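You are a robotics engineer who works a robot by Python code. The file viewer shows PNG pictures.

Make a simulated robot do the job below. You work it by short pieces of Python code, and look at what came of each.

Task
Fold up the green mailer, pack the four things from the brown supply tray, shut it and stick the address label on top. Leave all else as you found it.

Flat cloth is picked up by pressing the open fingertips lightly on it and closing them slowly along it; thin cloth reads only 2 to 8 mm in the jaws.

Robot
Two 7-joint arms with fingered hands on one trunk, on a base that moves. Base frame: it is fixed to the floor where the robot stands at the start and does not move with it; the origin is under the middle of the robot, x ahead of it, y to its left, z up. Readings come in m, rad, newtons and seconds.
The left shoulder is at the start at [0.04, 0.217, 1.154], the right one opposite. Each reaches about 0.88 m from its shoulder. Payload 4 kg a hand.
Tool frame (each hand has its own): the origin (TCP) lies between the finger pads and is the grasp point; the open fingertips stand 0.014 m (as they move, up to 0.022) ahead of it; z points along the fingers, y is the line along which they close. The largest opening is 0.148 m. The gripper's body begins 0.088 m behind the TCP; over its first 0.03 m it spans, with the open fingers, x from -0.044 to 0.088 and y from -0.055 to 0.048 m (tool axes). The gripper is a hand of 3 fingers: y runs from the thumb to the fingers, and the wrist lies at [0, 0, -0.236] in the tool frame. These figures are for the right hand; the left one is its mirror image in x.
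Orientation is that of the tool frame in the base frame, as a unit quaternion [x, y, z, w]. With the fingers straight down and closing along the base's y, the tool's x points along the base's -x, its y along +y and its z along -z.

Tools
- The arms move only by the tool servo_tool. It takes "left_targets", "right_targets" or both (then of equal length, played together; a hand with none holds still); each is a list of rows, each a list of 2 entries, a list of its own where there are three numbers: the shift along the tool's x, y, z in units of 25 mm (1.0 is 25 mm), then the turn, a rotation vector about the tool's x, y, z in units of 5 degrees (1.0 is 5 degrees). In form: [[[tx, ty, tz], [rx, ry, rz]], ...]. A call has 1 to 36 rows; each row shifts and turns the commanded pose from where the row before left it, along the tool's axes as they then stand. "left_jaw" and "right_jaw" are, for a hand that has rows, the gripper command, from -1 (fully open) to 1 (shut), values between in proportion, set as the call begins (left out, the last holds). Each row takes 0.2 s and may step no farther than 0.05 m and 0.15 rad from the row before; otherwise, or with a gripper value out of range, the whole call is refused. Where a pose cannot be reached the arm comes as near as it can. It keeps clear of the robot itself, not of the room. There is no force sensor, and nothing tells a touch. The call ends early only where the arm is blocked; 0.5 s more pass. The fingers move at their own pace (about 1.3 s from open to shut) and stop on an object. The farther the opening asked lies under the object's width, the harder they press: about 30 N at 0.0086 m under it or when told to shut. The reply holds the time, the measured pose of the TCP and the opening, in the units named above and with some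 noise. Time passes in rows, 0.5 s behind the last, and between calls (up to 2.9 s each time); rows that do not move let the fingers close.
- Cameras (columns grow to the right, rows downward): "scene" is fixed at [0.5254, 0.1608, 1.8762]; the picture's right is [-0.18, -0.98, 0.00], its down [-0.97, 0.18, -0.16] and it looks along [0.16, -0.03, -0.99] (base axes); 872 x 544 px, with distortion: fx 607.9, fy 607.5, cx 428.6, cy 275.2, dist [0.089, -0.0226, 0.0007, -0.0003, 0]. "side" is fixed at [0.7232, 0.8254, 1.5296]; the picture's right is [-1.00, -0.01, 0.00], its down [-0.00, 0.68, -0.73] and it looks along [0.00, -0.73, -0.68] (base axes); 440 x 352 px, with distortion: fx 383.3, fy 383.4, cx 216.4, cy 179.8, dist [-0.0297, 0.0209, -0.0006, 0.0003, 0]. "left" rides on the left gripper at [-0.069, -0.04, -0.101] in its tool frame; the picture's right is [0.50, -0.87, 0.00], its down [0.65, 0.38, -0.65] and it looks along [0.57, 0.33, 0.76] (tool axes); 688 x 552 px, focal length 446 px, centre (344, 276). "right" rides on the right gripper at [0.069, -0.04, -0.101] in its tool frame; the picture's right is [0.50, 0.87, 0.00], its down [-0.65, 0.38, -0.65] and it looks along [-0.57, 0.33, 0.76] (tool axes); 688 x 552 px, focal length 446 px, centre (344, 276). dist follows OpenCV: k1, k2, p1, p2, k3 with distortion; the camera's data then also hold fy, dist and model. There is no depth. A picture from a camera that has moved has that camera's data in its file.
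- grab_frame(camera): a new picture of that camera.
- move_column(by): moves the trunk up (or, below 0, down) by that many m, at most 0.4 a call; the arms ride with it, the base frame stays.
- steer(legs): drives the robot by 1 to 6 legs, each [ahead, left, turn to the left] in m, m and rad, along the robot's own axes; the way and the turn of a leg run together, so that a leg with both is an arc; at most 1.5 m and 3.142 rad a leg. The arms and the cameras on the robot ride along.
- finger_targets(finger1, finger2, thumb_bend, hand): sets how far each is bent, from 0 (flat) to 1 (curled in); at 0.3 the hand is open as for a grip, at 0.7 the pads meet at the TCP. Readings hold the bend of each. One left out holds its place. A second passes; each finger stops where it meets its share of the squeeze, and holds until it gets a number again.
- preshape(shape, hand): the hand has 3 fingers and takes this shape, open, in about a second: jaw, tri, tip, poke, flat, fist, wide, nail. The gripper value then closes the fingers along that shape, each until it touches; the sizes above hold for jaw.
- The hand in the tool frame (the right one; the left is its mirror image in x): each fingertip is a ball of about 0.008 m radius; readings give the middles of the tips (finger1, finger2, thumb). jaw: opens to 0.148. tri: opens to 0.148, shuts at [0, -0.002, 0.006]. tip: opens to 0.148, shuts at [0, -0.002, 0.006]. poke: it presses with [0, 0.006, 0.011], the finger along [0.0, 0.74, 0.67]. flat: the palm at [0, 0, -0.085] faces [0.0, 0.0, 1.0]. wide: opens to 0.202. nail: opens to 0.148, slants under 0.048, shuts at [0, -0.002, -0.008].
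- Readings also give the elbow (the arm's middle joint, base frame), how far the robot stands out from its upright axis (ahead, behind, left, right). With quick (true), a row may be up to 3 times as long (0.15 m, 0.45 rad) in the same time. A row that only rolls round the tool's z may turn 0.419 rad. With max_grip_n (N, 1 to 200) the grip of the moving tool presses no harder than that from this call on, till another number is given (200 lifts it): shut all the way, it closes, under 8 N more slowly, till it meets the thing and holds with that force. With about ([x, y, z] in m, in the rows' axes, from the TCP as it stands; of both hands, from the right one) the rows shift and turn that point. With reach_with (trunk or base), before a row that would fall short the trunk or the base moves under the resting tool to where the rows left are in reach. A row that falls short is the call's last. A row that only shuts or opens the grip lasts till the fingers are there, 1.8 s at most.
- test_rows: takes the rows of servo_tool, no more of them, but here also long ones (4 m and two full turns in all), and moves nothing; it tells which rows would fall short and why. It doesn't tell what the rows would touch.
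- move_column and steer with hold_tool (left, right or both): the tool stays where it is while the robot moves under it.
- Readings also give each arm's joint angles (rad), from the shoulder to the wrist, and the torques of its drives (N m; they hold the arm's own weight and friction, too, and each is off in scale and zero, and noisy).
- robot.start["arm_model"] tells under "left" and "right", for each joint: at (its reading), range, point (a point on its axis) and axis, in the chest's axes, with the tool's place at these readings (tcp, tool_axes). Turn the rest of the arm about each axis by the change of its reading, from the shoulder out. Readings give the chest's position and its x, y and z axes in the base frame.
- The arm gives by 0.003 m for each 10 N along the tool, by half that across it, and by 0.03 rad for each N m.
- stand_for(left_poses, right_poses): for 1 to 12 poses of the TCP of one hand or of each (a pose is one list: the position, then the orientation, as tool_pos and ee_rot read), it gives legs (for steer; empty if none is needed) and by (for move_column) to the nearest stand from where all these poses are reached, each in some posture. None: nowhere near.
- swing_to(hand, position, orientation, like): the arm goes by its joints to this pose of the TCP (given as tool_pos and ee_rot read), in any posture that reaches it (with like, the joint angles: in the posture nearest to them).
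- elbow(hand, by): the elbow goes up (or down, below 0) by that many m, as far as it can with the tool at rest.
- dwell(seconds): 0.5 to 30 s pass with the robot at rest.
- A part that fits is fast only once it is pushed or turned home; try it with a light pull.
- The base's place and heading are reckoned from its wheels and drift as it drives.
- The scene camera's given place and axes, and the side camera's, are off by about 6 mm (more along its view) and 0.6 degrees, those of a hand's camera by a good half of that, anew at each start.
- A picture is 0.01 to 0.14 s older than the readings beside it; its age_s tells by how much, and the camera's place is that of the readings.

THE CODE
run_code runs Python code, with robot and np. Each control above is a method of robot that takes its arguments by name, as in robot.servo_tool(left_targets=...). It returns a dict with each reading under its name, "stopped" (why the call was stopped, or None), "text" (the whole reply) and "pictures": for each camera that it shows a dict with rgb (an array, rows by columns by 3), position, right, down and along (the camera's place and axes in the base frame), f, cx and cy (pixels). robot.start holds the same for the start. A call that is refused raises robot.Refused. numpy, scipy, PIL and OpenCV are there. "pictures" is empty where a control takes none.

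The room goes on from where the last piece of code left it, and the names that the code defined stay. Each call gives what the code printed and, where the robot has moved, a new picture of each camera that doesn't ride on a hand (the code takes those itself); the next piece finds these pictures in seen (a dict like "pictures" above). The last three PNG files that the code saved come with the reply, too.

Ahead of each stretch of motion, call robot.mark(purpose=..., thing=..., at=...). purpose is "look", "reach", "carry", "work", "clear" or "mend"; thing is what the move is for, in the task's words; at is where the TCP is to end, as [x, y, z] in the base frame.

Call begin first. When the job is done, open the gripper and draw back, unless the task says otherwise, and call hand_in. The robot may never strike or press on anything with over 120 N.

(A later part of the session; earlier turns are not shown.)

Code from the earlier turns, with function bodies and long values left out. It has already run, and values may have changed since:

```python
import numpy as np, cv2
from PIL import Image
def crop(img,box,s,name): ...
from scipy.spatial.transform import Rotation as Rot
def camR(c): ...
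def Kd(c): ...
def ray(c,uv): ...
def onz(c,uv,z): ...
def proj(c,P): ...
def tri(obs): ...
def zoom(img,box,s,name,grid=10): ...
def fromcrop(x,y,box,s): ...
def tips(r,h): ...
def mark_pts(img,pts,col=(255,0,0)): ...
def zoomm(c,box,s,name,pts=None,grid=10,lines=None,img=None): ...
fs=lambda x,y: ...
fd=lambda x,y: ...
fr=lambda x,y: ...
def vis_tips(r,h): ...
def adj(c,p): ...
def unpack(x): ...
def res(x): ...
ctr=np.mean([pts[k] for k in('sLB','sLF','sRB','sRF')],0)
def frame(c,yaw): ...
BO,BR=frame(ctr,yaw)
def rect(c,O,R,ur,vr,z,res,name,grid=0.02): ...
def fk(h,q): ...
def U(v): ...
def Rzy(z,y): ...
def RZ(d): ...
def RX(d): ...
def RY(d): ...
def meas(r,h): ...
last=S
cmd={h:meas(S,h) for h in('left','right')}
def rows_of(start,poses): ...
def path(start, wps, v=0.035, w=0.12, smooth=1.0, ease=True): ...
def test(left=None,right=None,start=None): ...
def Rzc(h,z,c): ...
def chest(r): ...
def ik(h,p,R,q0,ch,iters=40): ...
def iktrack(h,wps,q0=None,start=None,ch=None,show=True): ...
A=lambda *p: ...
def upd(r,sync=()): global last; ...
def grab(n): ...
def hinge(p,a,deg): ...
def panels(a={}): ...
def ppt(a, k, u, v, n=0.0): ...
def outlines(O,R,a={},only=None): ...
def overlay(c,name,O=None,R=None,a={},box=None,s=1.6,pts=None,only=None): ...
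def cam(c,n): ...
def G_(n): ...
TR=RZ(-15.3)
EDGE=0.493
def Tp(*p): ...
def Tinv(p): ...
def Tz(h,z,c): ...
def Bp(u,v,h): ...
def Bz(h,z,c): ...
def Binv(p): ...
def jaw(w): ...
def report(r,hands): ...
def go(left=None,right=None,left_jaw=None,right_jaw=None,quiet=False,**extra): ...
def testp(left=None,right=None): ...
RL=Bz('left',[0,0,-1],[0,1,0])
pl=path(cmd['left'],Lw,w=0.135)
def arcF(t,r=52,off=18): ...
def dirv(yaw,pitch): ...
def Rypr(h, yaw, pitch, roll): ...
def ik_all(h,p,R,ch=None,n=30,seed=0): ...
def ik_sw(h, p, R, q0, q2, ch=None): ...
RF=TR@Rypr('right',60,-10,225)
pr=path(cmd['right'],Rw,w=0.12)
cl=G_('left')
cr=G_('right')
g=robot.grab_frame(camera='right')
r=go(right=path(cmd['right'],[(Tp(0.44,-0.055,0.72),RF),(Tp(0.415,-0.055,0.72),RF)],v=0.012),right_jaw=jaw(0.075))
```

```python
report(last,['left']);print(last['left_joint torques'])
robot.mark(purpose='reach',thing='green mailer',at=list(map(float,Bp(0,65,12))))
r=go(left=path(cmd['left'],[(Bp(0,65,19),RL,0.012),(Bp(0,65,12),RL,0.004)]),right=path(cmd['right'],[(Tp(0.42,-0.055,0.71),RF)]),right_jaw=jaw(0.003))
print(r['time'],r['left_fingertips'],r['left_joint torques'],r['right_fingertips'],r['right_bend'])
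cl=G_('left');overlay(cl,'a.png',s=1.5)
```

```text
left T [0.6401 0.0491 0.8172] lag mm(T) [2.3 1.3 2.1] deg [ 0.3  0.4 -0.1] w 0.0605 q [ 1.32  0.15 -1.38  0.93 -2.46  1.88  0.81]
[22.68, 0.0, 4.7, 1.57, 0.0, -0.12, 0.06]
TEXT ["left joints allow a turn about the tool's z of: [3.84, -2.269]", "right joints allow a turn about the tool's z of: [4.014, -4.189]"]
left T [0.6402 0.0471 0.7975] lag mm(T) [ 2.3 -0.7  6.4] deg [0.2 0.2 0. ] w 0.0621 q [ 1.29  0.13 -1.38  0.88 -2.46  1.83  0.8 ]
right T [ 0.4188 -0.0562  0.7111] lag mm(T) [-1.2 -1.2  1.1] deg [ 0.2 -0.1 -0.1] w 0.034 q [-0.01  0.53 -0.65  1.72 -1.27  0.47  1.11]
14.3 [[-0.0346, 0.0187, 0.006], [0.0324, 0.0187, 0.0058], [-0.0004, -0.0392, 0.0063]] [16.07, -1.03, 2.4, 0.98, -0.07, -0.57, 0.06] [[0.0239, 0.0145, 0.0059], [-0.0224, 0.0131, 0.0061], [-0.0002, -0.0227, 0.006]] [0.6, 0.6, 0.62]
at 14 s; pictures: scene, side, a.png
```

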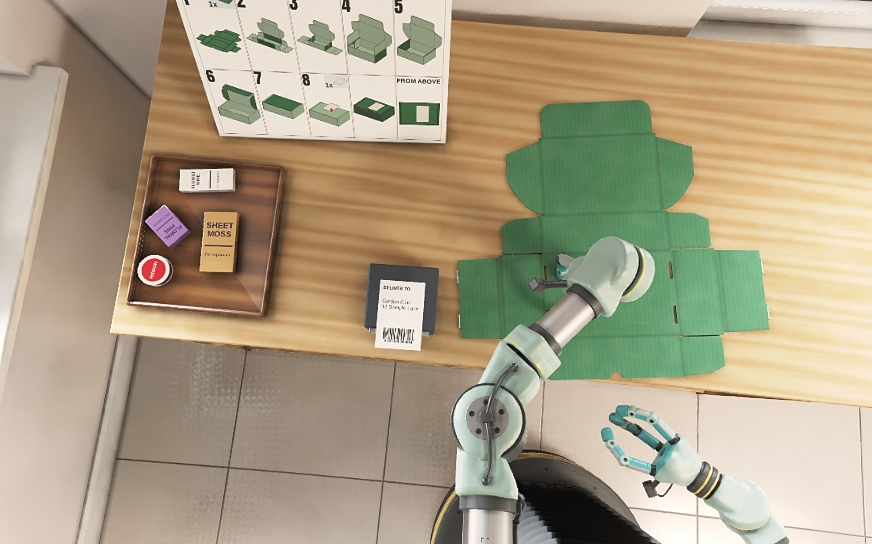

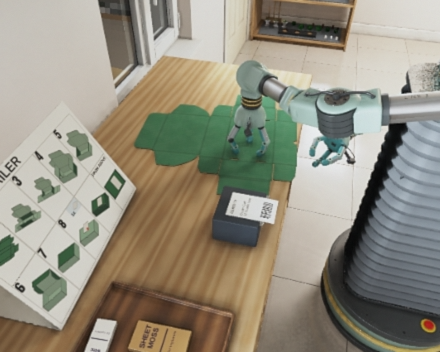

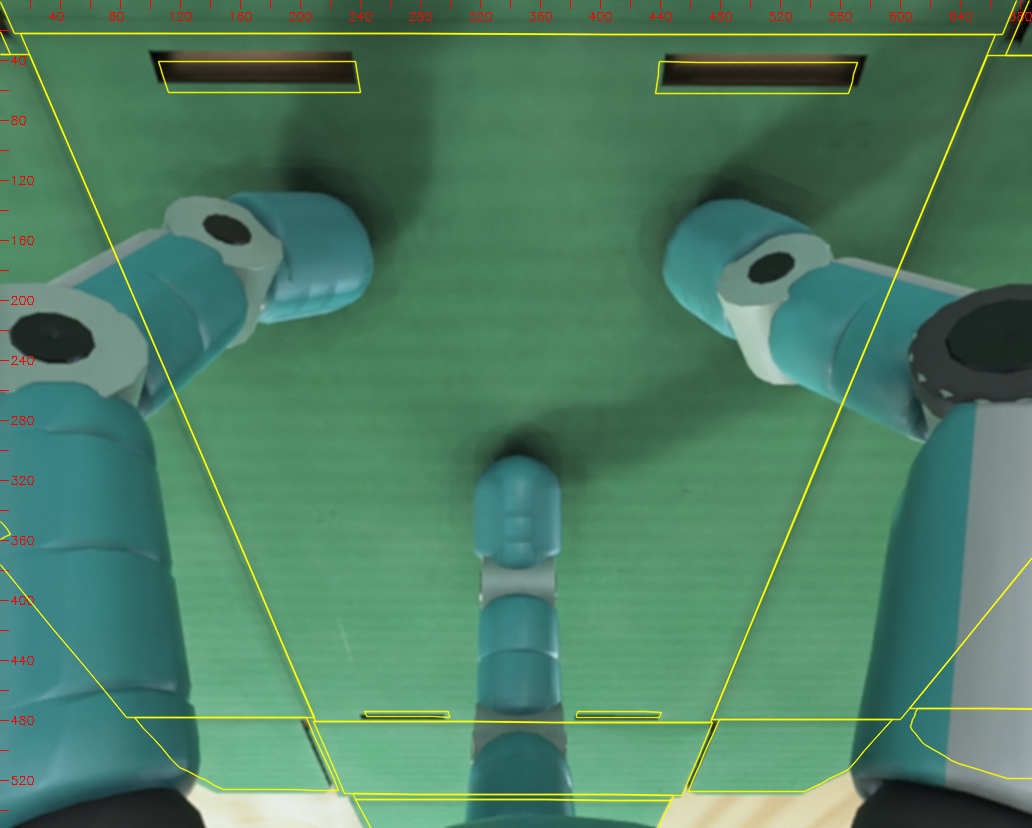

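```python
BO=BO.copy();BO[2]=0.7805
def boxT(): return np.round(Tinv(BO),4),round(float(np.degrees(Rot.from_matrix(TR.T@BR).as_rotvec()[2])),2)
def slide_wps(h,targets):
    p,R=cmd[h];out=[]
    for x,y,yaw in targets:
        O=Tp(x,y,BO[2]);Q=TR@RZ(yaw);D=Q@BR.T;out.append((O+D@(p-BO),D@R))
    return out,O,Q
wps,O,Q=slide_wps('left',[(0.583,-0.03,0)])
robot.mark(purpose='work',thing='green mailer: slide its front wall over the table edge',at=list(map(float,wps[-1][0])))
r=go(left=path(cmd['left'],wps,v=0.011,smooth=2));BO,BR=O,Q
print(r['left_joint torques'],r['right_fingertips'])
cl=G_('left');overlay(cl,'a.png',s=1.5)
overlay(G_('scene'),'b.png',box=(420,100,872,520),s=2.6)
Image.fromarray(grab('right')['rgb']).save('c.png')
```

```text
TEXT ["left joints allow a turn about the tool's z of: [4.189, -2.269]"]
left T [0.5867 0.033  0.7974] lag mm(T) [ 3.7 -2.   6.3] deg [ 0.  -0.3  0.3] w 0.0623 q [ 1.26  0.24 -1.41  1.25 -2.49  1.88  0.92]
[13.45, -0.62, 1.66, 1.34, 0.82, 0.65, -0.03] [[0.0085, 0.005, 0.0061], [-0.0085, 0.0052, 0.0058], [-0.0005, -0.0096, 0.0061]]
at 17 s; pictures: scene, side, a.png, b.png, c.png
```

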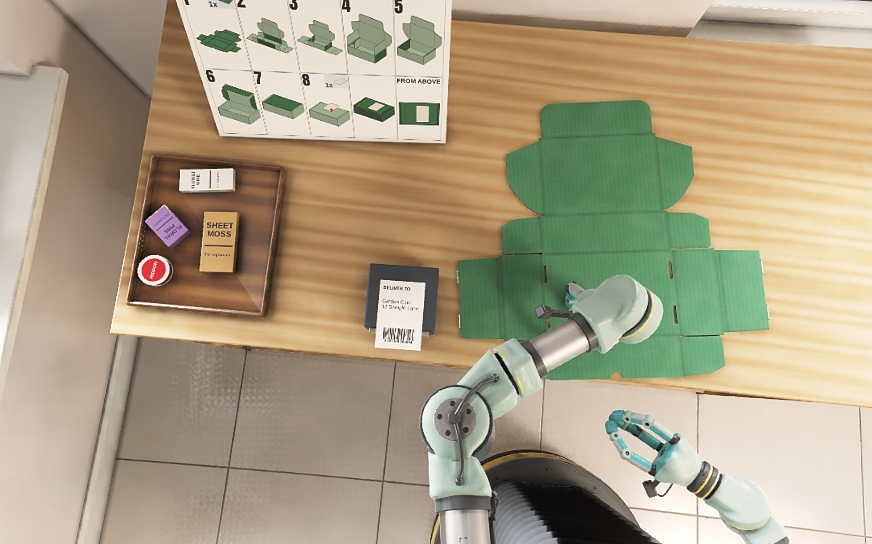

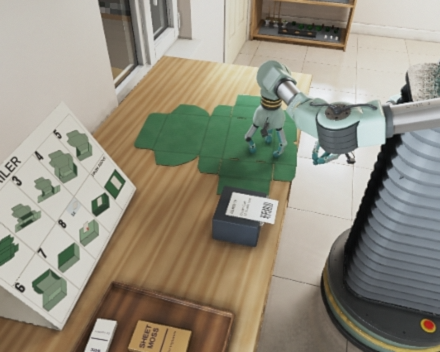

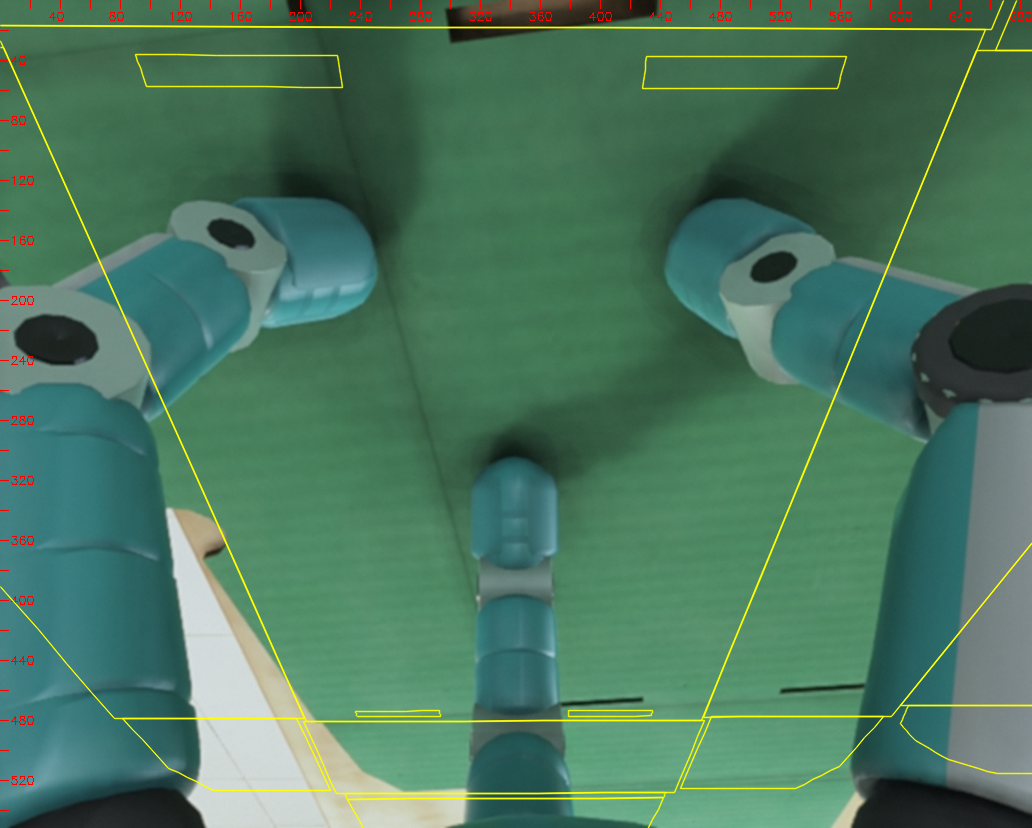

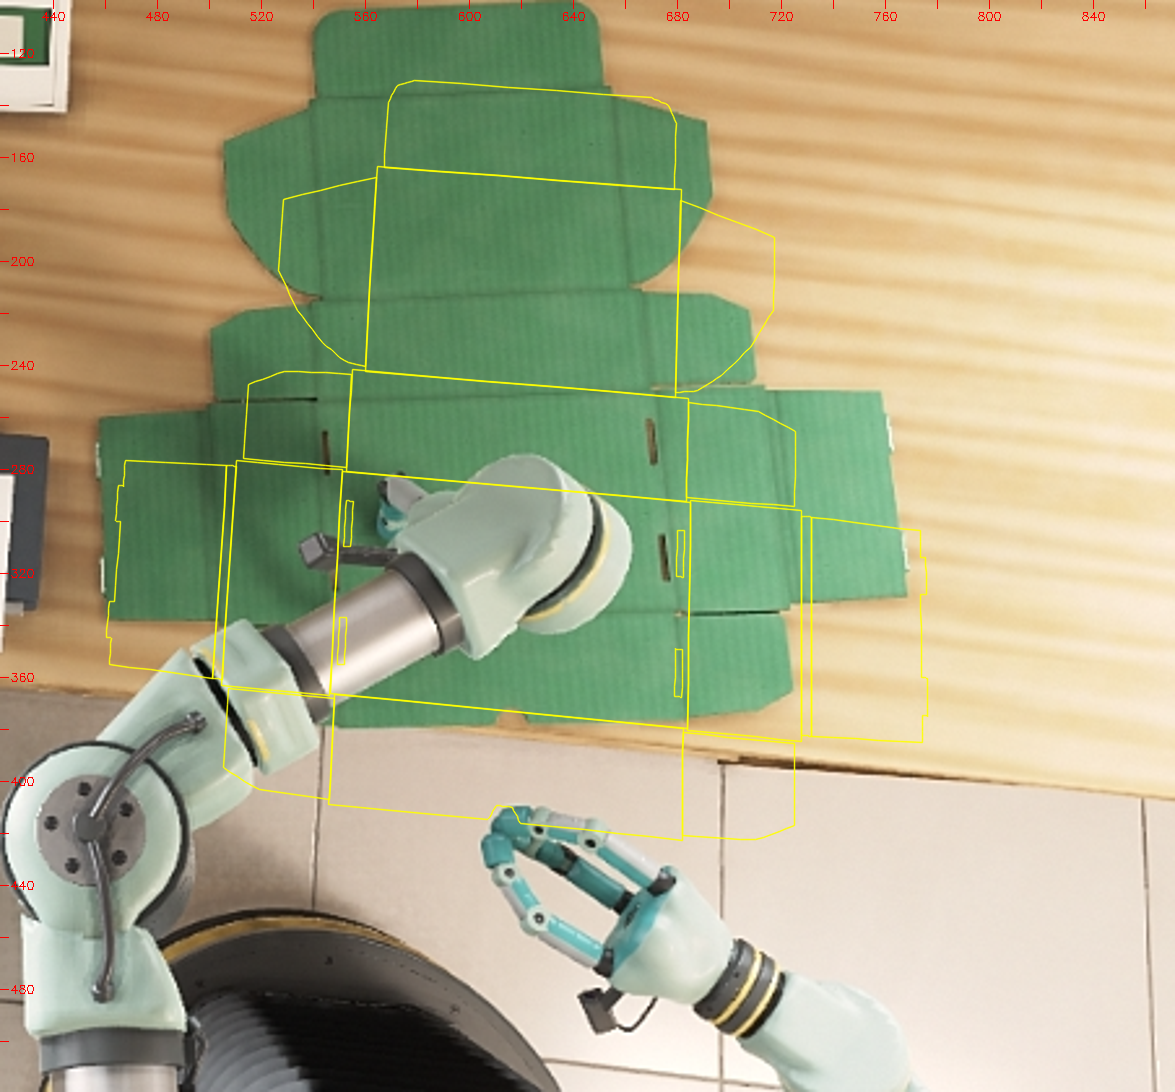

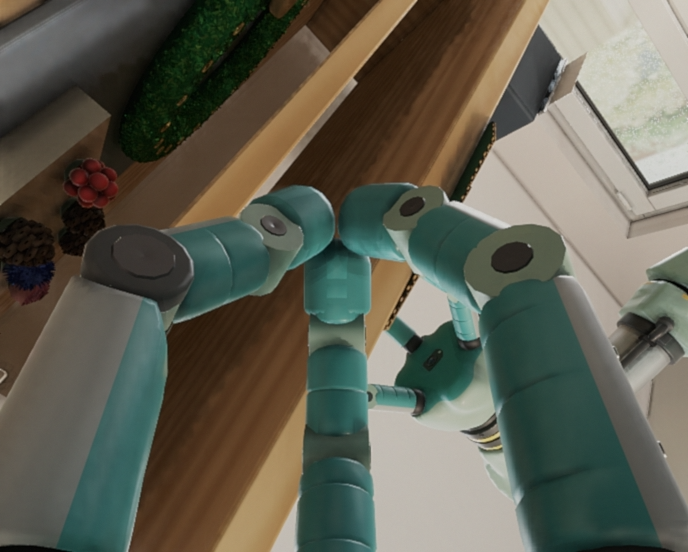

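```python
BO,BR=frame(np.r_[ctr[:2],0.7805],yaw_box:=np.radians(-8.159));print(boxT())
def tool_ray(h,uv):
    s=1 if h=='right' else -1
    o=np.array([0.069*s,-0.04,-0.101]);al=U([-0.566*s,0.327,0.757]);rt=U([0.5,0.866*s,0]);dn=np.cross(al,rt)
    return o,U(al+rt*(uv[0]-344)/446+dn*(uv[1]-276)/446)
def rz(h,uv,ang,off=0.0095):
    o,v=tool_ray(h,uv);e=np.array([np.cos(np.radians(ang)),np.sin(np.radians(ang)),0]);n=np.array([-e[1],e[0],0]);n*=np.sign(n@o)
    P=o+v*(off-n@o)/(n@v);return np.round(np.array([P@e,P[2]])*1000,1)
print('closed f1',rz('right',(513,257),30),rz('right',(412,206),30),'th',rz('right',(143,258),-90),rz('right',(275,225),-90))
print('0.5 f1',rz('right',(667,227),30),rz('right',(553,148),30),'th',rz('right',(140,173),-90))
print('0.53 L f1',rz('left',(43,226),150),rz('left',(157,155),150),'th',rz('left',(515,177),-90))
print('0.3 f1',rz('right',(667,105),30),rz('right',(695,225),30))
# friction from wrist torques
q=np.array(last['left_joint angles']);t,Q,P,A_=fk('left',q);tip=t+Q[:,2]*0.016
J=np.cross(A_,tip-P);print(J)
cr=G_('right');Image.fromarray(cr['rgb']).resize((1376,1104),Image.BICUBIC).save('a.png')
zoomm(G_('scene'),(590,390,730,510),8,'b.png',tips(last,'right'))
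```

```text
(array([ 0.6459, -0.0167,  0.7805]), 7.14)
closed f1 [ 41.2 -36.7] [24.8 -6. ] th [ 46.1 -40.1] [ 24.3 -13.9]
0.5 f1 [ 63.6 -43.3] [58.1 -9. ] th [ 54.5 -17. ]
0.53 L f1 [ 61.3 -41.4] [53.6 -7.8] th [ 48.7 -13.3]
0.3 f1 [ 79.  -12.2] [ 66.6 -44.9]
[[ 0.369  -0.0002  0.5267]
 [ 0.1515  0.6135 -0.0477]
 [ 0.1339 -0.1877  0.2718]
 [-0.1646 -0.2407  0.0848]
 [-0.2096 -0.1391 -0.0018]
 [-0.2018  0.0818 -0.0026]
 [ 0.     -0.      0.    ]]
at 17 s; pictures: a.png, b.png
```

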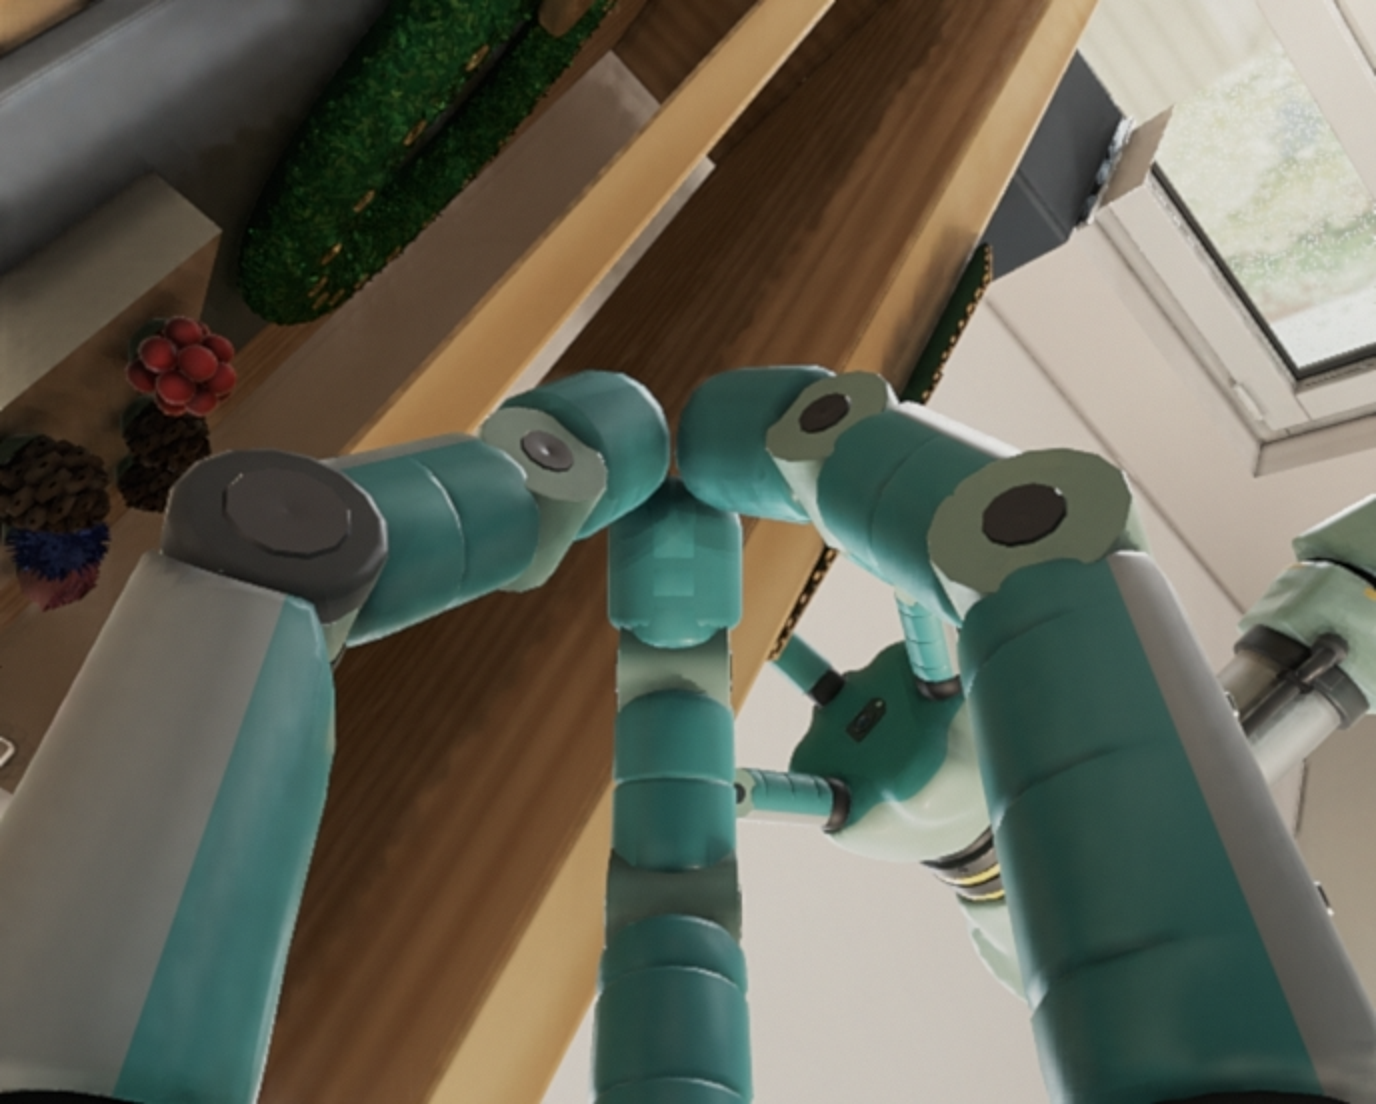

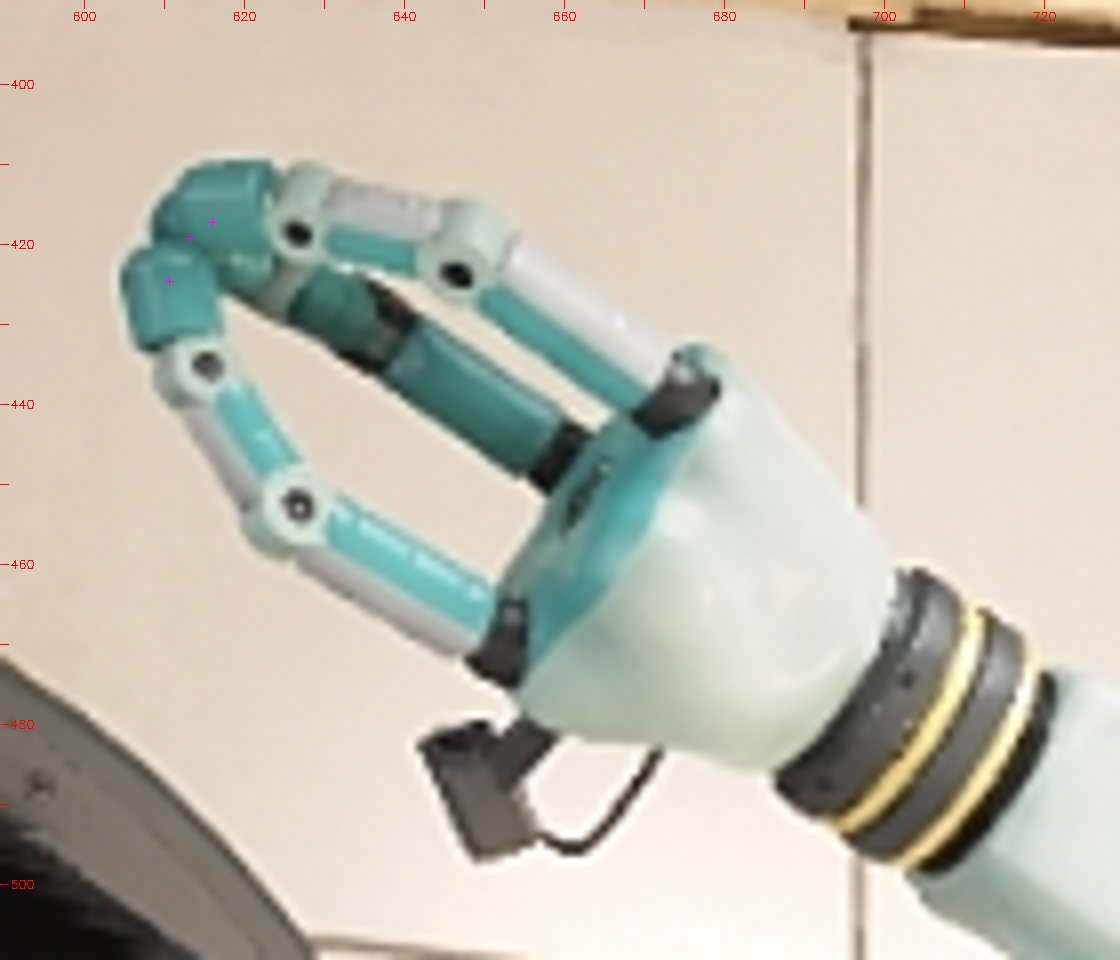

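```python
import matplotlib
from matplotlib.path import Path as MPath
ZTAB=0.778
def finger_rz(r):
    rs=[9.6,39,45,82];f=lambda v:np.interp(r,rs,v)
    return np.array([[36,-92],[f([43,61,63,66]),f([-38.5,-42.5,-44,-45])],[f([24.5,51,56.5,78]),f([-10,-11.5,-13,-13])],[r+1.0,6.5]])
def hand_sph(h,r=(9.6,9.6,9.6)):
    if np.isscalar(r): r=(r,r,r)
    s=1 if h=='right' else -1;Cs=[];Rs=[];N=[]
    for nm,ang,rr in zip(('f1','f2','th'),(30,150,270),r):
        e=np.array([s*np.cos(np.radians(ang)),np.sin(np.radians(ang)),0]);J=finger_rz(rr)
        for i,(n,ln) in enumerate(((7,'p'),(6,'m'),(5,'d'))):
            for t in np.linspace(0,1,n)[:(None if i==2 else -1)]:
                q=J[i]*(1-t)+J[i+1]*t;Cs.append(e*q[0]+[0,0,q[1]]);Rs.append(10.);N.append(nm+ln)
    for a in np.arange(0,360,30):
        e=np.array([np.cos(np.radians(a)),np.sin(np.radians(a)),0])
        for rr,z,rad in((34,-100,14),(28,-122,16),(15,-145,20)): Cs.append(e*rr+[0,0,z]);Rs.append(rad);N.append('palm')
    for z,rad in((-100,14),(-170,33),(-200,48),(-236,55)): Cs.append([0,0,z]);Rs.append(rad);N.append('wrist' if z<-150 else 'palm')
    c=np.array([0.866*s,-0.5,0])
    for rr,z,rad in((86,-107,17),(65,-113,9),(50,-118,9),(75,-135,6)): Cs.append(c*rr+[0,0,z]);Rs.append(rad);N.append('cam')
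    return np.array(Cs,float)/1000,np.array(Rs)/1000,np.array(N)
def world_sph(h,pose,r=9.6):
    Cs,Rs,N=hand_sph(h,r);return pose[0]+Cs@pose[1].T,Rs,N
def d_table(W):
    c=W[0]@TR;dx=EDGE-c[:,0];dz=c[:,2]-ZTAB
    d=np.where((dx<0)&(dz<0),np.maximum(dx,dz),np.hypot(np.maximum(dx,0),np.maximum(dz,0)))-W[1];i=d.argmin();return round(d[i]*1000,1),W[2][i]
def d_panel(W,M,P,O=None,R=None):
    O=BO if O is None else O;R=BR if R is None else R
    c=(W[0]-(O-[0,0,0.0013]))@R;c=(c-M[:3,3])@M[:3,:3];P=np.array(P,float)/1000
    a=P;b=np.roll(P,-1,0);ab=b-a
    t=np.clip(np.einsum('nmk,mk->nm',c[:,None,:2]-a,ab)/(ab**2).sum(1),0,1)
    e=np.linalg.norm(c[:,None,:2]-(a+t[...,None]*ab),axis=2).min(1)
    e[MPath(P).contains_points(c[:,:2])]=0
    return np.hypot(e,np.maximum(abs(c[:,2])-0.0013,0))-W[1]
def d_box(W,a,only=None,O=None,R=None,thr=1e9):
    out={}
    for k,(M,P) in panels(a).items():
        if k.startswith('slot') or (only and k not in only): continue
        d=d_panel(W,M,P,O,R);i=d.argmin()
        if d[i]*1000<thr: out[k]=(round(d[i]*1000,1),str(W[2][i]))
    return out
def d_hands(W1,W2):
    d=np.linalg.norm(W1[0][:,None]-W2[0][None],axis=2)-W1[1][:,None]-W2[1][None];i,j=np.unravel_index(d.argmin(),d.shape);return round(d[i,j]*1000),str(W1[2][i]),str(W2[2][j])
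def pushed(W,a,key,keys,hi=150,lo=-5,O=None,R=None):
    # angle to which the hand pushes hinge 'key' (coming from low angles): highest angle still in contact
    for t in np.arange(hi,lo,-1.):
        d=d_box(W,{**a,key:t},keys,O,R);k=min(d,key=lambda k:d[k][0])
        if d[k][0]<0: return t+1,k,d[k][1]
    return None
print(d_table(world_sph('right',meas(last,'right'))),d_box(world_sph('left',meas(last,'left'),39),{},thr=5))
def tipat(P,R): return (np.array(P)-R[:,2]*0.0065,R)
arc=[(-165,-45,0),(-167,-12,0),(-167,8,0),(-158,28,-8),(-140,47,-17),(-115,57,-24),(-95,60,-28),(-82,60,-30),(-72,58,-30),(-62,55,-30)]
for yaw,roll in((45,240),(50,240),(50,255)):
  print(yaw,roll)
  for u,h,pit in arc:
    ps=tipat(Bp(u,108,h),TR@Rypr('right',yaw,pit,roll));W=world_sph('right',ps)
    print(u,h,np.round(Tinv(ps[0]),3),d_table(W),pushed(W,{},'F',['F','eFL','eFR']))
```

```text
Traceback (most recent call last):
  File "code23", line 2, in <module>
    import matplotlib
ModuleNotFoundError: No module named 'matplotlib'
at 17 s; pictures: none, as the robot has not moved
```

```python
ZTAB=0.778
def finger_rz(r):
    rs=[9.6,39,45,82];f=lambda v:np.interp(r,rs,v)
    return np.array([[36,-92],[f([43,61,63,66]),f([-38.5,-42.5,-44,-45])],[f([24.5,51,56.5,78]),f([-10,-11.5,-13,-13])],[r+1.0,6.5]])
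def hand_sph(h,r=(9.6,9.6,9.6)):
    if np.isscalar(r): r=(r,r,r)
    s=1 if h=='right' else -1;Cs=[];Rs=[];N=[]
    for nm,ang,rr in zip(('f1','f2','th'),(30,150,270),r):
        e=np.array([s*np.cos(np.radians(ang)),np.sin(np.radians(ang)),0]);J=finger_rz(rr)
        for i,(n,ln) in enumerate(((7,'p'),(6,'m'),(5,'d'))):
            for t in np.linspace(0,1,n)[:(None if i==2 else -1)]:
                q=J[i]*(1-t)+J[i+1]*t;Cs.append(e*q[0]+[0,0,q[1]]);Rs.append(10.);N.append(nm+ln)
    for a in np.arange(0,360,30):
        e=np.array([np.cos(np.radians(a)),np.sin(np.radians(a)),0])
        for rr,z,rad in((34,-100,14),(28,-122,16),(15,-145,20)): Cs.append(e*rr+[0,0,z]);Rs.append(rad);N.append('palm')
    for z,rad in((-100,14),(-170,33),(-200,48),(-236,55)): Cs.append([0,0,z]);Rs.append(rad);N.append('wrist' if z<-150 else 'palm')
    c=np.array([0.866*s,-0.5,0])
    for rr,z,rad in((86,-107,17),(65,-113,9),(50,-118,9),(75,-135,6)): Cs.append(c*rr+[0,0,z]);Rs.append(rad);N.append('cam')
    return np.array(Cs,float)/1000,np.array(Rs)/1000,np.array(N)
def world_sph(h,pose,r=9.6):
    Cs,Rs,N=hand_sph(h,r);return pose[0]+Cs@pose[1].T,Rs,N
def d_table(W):
    c=W[0]@TR;dx=EDGE-c[:,0];dz=c[:,2]-ZTAB
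    d=np.where((dx<0)&(dz<0),np.maximum(dx,dz),np.hypot(np.maximum(dx,0),np.maximum(dz,0)))-W[1];i=d.argmin();return round(float(d[i]*1000),1),str(W[2][i])
def d_panel(W,M,P,O=None,R=None):
    O=BO if O is None else O;R=BR if R is None else R
    c=(W[0]-(O-[0,0,0.0013]))@R;c=(c-M[:3,3])@M[:3,:3];P=np.array(P,float)/1000
    a=P;b=np.roll(P,-1,0);ab=b-a
    t=np.clip(np.einsum('nmk,mk->nm',c[:,None,:2]-a,ab)/(ab**2).sum(1),0,1)
    e=np.linalg.norm(c[:,None,:2]-(a+t[...,None]*ab),axis=2).min(1)
    x,y=c[:,0:1],c[:,1:2]
    cr=((a[:,1]>y)!=(b[:,1]>y))&(x<a[:,0]+(y-a[:,1])*ab[:,0]/np.where(ab[:,1]==0,1e-9,ab[:,1]))
    e[cr.sum(1)%2==1]=0
    return np.hypot(e,np.maximum(abs(c[:,2])-0.0013,0))-W[1]
def d_box(W,a,only=None,O=None,R=None,thr=1e9):
    out={}
    for k,(M,P) in panels(a).items():
        if k.startswith('slot') or (only and k not in only): continue
        d=d_panel(W,M,P,O,R);i=d.argmin()
        if d[i]*1000<thr: out[k]=(round(float(d[i]*1000),1),str(W[2][i]))
    return out
def d_hands(W1,W2):
    d=np.linalg.norm(W1[0][:,None]-W2[0][None],axis=2)-W1[1][:,None]-W2[1][None];i,j=np.unravel_index(d.argmin(),d.shape);return round(float(d[i,j]*1000)),str(W1[2][i]),str(W2[2][j])
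def pushed(W,a,key,keys,hi=150,lo=-5,O=None,R=None):
    for t in np.arange(hi,lo,-1.):
        d=d_box(W,{**a,key:t},keys,O,R);k=min(d,key=lambda k:d[k][0])
        if d[k][0]<0: return float(t+1),k,d[k][1]
    return None
print(d_table(world_sph('right',meas(last,'right'))),d_box(world_sph('left',meas(last,'left'),39),{},thr=5))
def tipat(P,R): return (np.array(P)-R[:,2]*0.0065,R)
arc=[(-165,-45,0),(-167,-12,0),(-167,8,0),(-158,28,-8),(-140,47,-17),(-115,57,-24),(-95,60,-28),(-82,60,-30),(-72,58,-30),(-62,55,-30)]
for yaw,roll in((45,240),(50,255)):
  print(yaw,roll)
  for u,h,pit in arc:
    ps=tipat(Bp(u,108,h),TR@Rypr('right',yaw,pit,roll));W=world_sph('right',ps)
    print(u,h,np.round(Tinv(ps[0]),3),d_table(W),pushed(W,{},'F',['F','eFL','eFR']))
```

```text
(52.5, 'f2d') {'floor': (0.4, 'f2d'), 'F': (0.3, 'f1d')}
45 240
-165 -45 [0.464 0.065 0.735] (7.7, 'f2d') None
-167 -12 [0.462 0.065 0.768] (9.7, 'f2d') None
-167 8 [0.462 0.065 0.788] (15.3, 'f2d') None
-158 28 [0.471 0.066 0.809] (17.1, 'thd') (29.0, 'F', 'f2d')
-140 47 [0.489 0.069 0.829] (24.6, 'thd') (52.0, 'F', 'f2d')
-115 57 [0.514 0.072 0.84 ] (31.2, 'thm') (74.0, 'F', 'f2d')
-95 60 [0.534 0.075 0.844] (35.7, 'thm') (91.0, 'F', 'f2d')
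-82 60 [0.547 0.076 0.844] (37.8, 'thm') (103.0, 'F', 'f2d')
-72 58 [0.557 0.078 0.842] (35.8, 'thm') (112.0, 'F', 'f2d')
-62 55 [0.567 0.079 0.839] (32.8, 'thm') (121.0, 'F', 'f2d')
50 255
-165 -45 [0.465 0.065 0.735] (6.4, 'f2d') None
-167 -12 [0.463 0.065 0.768] (8.4, 'f2d') None
-167 8 [0.463 0.065 0.788] (12.6, 'f2d') None
-158 28 [0.472 0.066 0.809] (18.8, 'thd') (30.0, 'F', 'f2d')
-140 47 [0.49  0.068 0.829] (26.9, 'thd') (52.0, 'F', 'f2d')
-115 57 [0.515 0.072 0.84 ] (33.0, 'thm') (75.0, 'F', 'f2d')
-95 60 [0.535 0.074 0.844] (37.0, 'thm') (92.0, 'F', 'f2d')
-82 60 [0.548 0.076 0.844] (39.0, 'thm') (103.0, 'F', 'f2d')
-72 58 [0.557 0.077 0.842] (37.0, 'thm') (113.0, 'F', 'f2d')
-62 55 [0.567 0.078 0.839] (34.0, 'thm') (122.0, 'F', 'f2d')
at 17 s; pictures: none, as the robot has not moved
```

```python
RLh=Bz('left',[0,0,-1],[0.5,0.866,0])
p0=cmd['left'][0]
Lw=[(p0+[0,0,0.013],cmd['left'][1],0.012),(Bp(18,68,24),RLh,0.025),(Bp(18,68,11.5),RLh,0.006)]
RF=TR@Rypr('right',45,0,240)
Rw=[tipat(Bp(-166,112,-40),RF)]
pl=path(cmd['left'],Lw);pr=path(cmd['right'],Rw,v=0.025)
arc=[(-160,-22,0),(-160,8,0),(-155,23,-5),(-143,40,-13),(-125,52,-20),(-100,58,-27),(-84,58,-30)]
arcw=[tipat(Bp(u,114,h),TR@Rypr('right',45,pit,240)) for u,h,pit in arc]
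print(testp(pl,pr+arcw))
for ps in pr[::2]+arcw:
    W=world_sph('right',ps);print(d_table(W),pushed(W,{},'F',['F','eFL','eFR']),d_hands(W,world_sph('left',pl[-1],39)))
print(d_box(world_sph('left',pl[-1],39),{'F':125},['F','eFL']))
```

```text
right hand would fall short: row 6 (row 6: the arm would meet the robot's body; short by 0.009 m and 0.035 rad; another posture of the arm reaches the last pose; with reach_with the robot looks for a place from which the rows are in reach)
(48.3, 'f2d') None (204, 'f2d', 'f2d')
(34.4, 'f2d') None (180, 'f2d', 'f2d')
(19.8, 'f2d') None (161, 'f2d', 'f1d')
(9.2, 'f2d') None (143, 'f2d', 'f1d')
(3.5, 'f2d') (-3.0, 'F', 'f2d') (132, 'f2d', 'f1d')
(10.0, 'thd') (18.0, 'F', 'f2d') (127, 'f2d', 'f1m')
(11.7, 'thd') (30.0, 'F', 'f2d') (119, 'f2d', 'f1m')
(18.9, 'thd') (47.0, 'F', 'f2d') (105, 'f2d', 'f1m')
(26.0, 'thm') (65.0, 'F', 'f2d') (86, 'f2d', 'f1m')
(32.7, 'thm') (87.0, 'F', 'f2d') (61, 'f2d', 'f1m')
(35.8, 'thm') (101.0, 'F', 'f2d') (44, 'f2m', 'palm')
{'F': (11.9, 'f2m'), 'eFL': (13.4, 'f1m')}
at 17 s; pictures: scene, side
```

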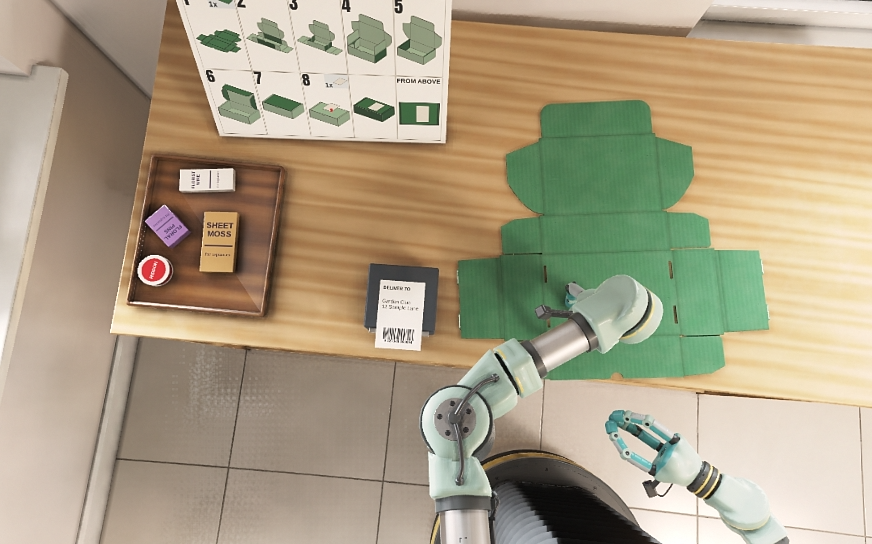

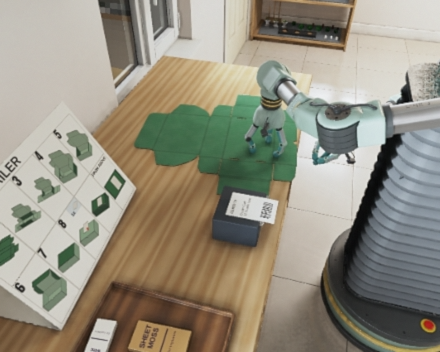

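```python
for yaw,roll,p0_ in((52,240,0),(52,215,0),(52,270,0),(56,215,-5),(56,240,0)):
    RF=TR@Rypr('right',yaw,p0_,roll)
    Rw=[tipat(Bp(-168,116,-34),RF)];pr=path(cmd['right'],Rw,v=0.025)
    arcw=[tipat(Bp(u,118,h),TR@Rypr('right',yaw,min(pit,p0_),roll)) for u,h,pit in arc]
    print(yaw,roll,testp(None,pr+arcw))
    print([(d_table(world_sph('right',ps))) for ps in [pr[-1]]+[tipat(Bp(-160,118,h),RF) for h in(-30,-20,-10,0,8)]])
    print([pushed(world_sph('right',ps),{},'F',['F','eFL','eFR']) for ps in [tipat(Bp(-160,118,h),RF) for h in(-20,-10,0)]+arcw[1:]])
```

```text
52 240 every row is in reach
[(11.0, 'f2d'), (3.3, 'f2d'), (3.3, 'f2d'), (3.3, 'f2d'), (5.4, 'f2d'), (10.5, 'thd')]
[(2.0, 'F', 'f2d'), (10.0, 'F', 'f2d'), (16.0, 'F', 'f2d'), (20.0, 'F', 'f2d'), (32.0, 'F', 'f2d'), (49.0, 'F', 'f2d'), (67.0, 'F', 'f2d'), (88.0, 'F', 'f2d'), (102.0, 'F', 'f2d')]
52 215 every row is in reach
[(13.4, 'f2d'), (5.7, 'f2d'), (5.7, 'f2d'), (5.8, 'f2d'), (7.0, 'thd'), (7.0, 'thd')]
[(2.0, 'F', 'f2d'), (9.0, 'F', 'f2d'), (15.0, 'F', 'f2d'), (19.0, 'F', 'f2d'), (31.0, 'F', 'f2d'), (47.0, 'F', 'f2d'), (65.0, 'F', 'f2d'), (87.0, 'F', 'f2d'), (101.0, 'eFL', 'f2d')]
52 270 every row is in reach
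[(9.1, 'f2d'), (1.4, 'f2d'), (1.4, 'f2d'), (1.4, 'f2d'), (1.6, 'f2d'), (5.5, 'f2d')]
[None, (2.0, 'F', 'f2d'), (10.0, 'F', 'f2d'), (16.0, 'F', 'f2d'), (28.0, 'F', 'f2d'), (46.0, 'F', 'f2d'), (64.0, 'F', 'f2d'), (86.0, 'F', 'f2d'), (102.0, 'F', 'f2d')]
56 215 every row is in reach
[(12.7, 'f2d'), (5.0, 'f2d'), (5.0, 'f2d'), (5.1, 'f2d'), (7.3, 'thd'), (7.3, 'thd')]
[(6.0, 'F', 'f2d'), (12.0, 'F', 'f2d'), (17.0, 'F', 'f2d'), (20.0, 'F', 'f2d'), (31.0, 'F', 'f2d'), (48.0, 'F', 'f2d'), (66.0, 'F', 'f2d'), (87.0, 'F', 'f2d'), (101.0, 'eFL', 'f2d')]
56 240 every row is in reach
[(9.8, 'f2d'), (2.1, 'f2d'), (2.1, 'f2d'), (2.6, 'f2d'), (5.1, 'f2d'), (10.4, 'f2d')]
[(4.0, 'F', 'f2m'), (11.0, 'F', 'f2m'), (17.0, 'F', 'f2d'), (22.0, 'F', 'f2d'), (33.0, 'F', 'f2d'), (50.0, 'F', 'f2d'), (68.0, 'F', 'f2d'), (89.0, 'F', 'f2d'), (102.0, 'F', 'f2d')]
at 17 s; pictures: scene, side
```

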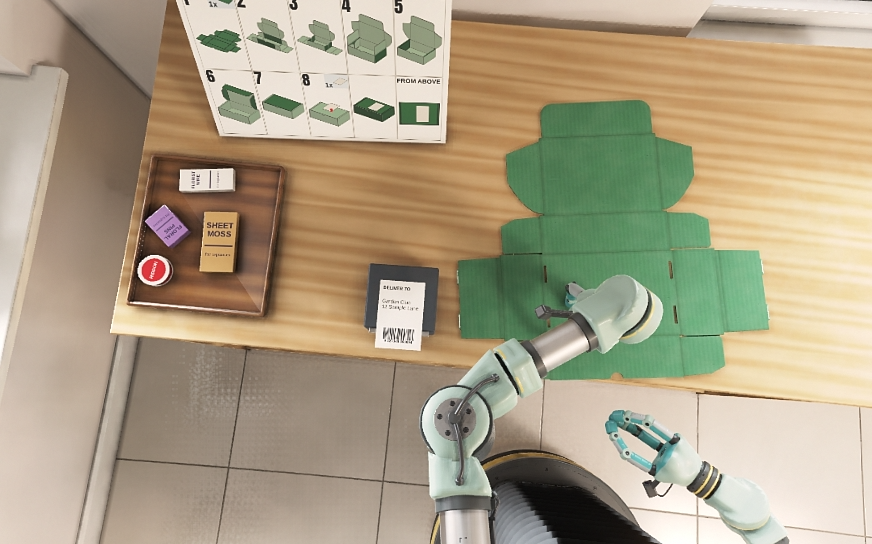

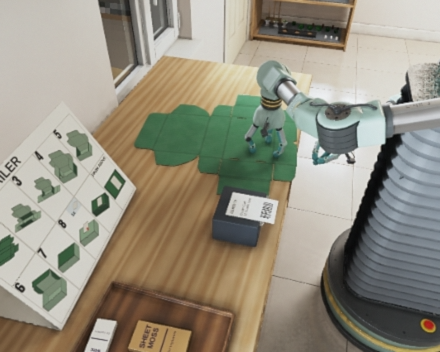

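```python
RF=TR@Rypr('right',52,0,235)
pr=path(cmd['right'],[tipat(Bp(-162,114,-34),RF)],v=0.022,smooth=2)
robot.mark(purpose='reach',thing='green mailer: hold the floor, get under the front wall',at=list(map(float,pr[-1][0])))
r=go(pl,pr)
print(r['left_joint torques'],r['left_fingertips'],d_table(world_sph('right',meas(r,'right'))))
overlay(G_('left'),'a.png',s=1.5);overlay(G_('right'),'b.png',s=1.5,only=['F','eFL'])
overlay(G_('scene'),'c.png',box=(480,300,680,480),s=5,pts=tips(r,'right'))
```

```text
TEXT ["left joints allow a turn about the tool's z of: [3.316, -2.967]", "right joints allow a turn about the tool's z of: [4.014, 0.0]"]
left T [0.6562 0.0503 0.7976] lag mm(T) [ 0.9 -2.7  5.6] deg [ 0.1  0.1 -0.1] w 0.063 q [ 1.34  0.08 -1.47  0.74 -2.32  1.75  0.24]
right T [0.4677 0.0693 0.7481] lag mm(T) [ 0.7 -1.9  1.6] deg [ 0.  -0.1  0.1] w 0.0017 q [ 0.16  0.28 -0.88  1.58 -0.3   0.14  0.44]
[15.53, 0.61, 2.36, 0.62, -0.3, -0.64, 0.09] [[-0.0337, 0.0202, 0.0062], [0.0344, 0.0203, 0.0063], [-0.0004, -0.0392, 0.0063]] (4.5, 'f2d')
at 20 s; pictures: scene, side, a.png, b.png, c.png
```

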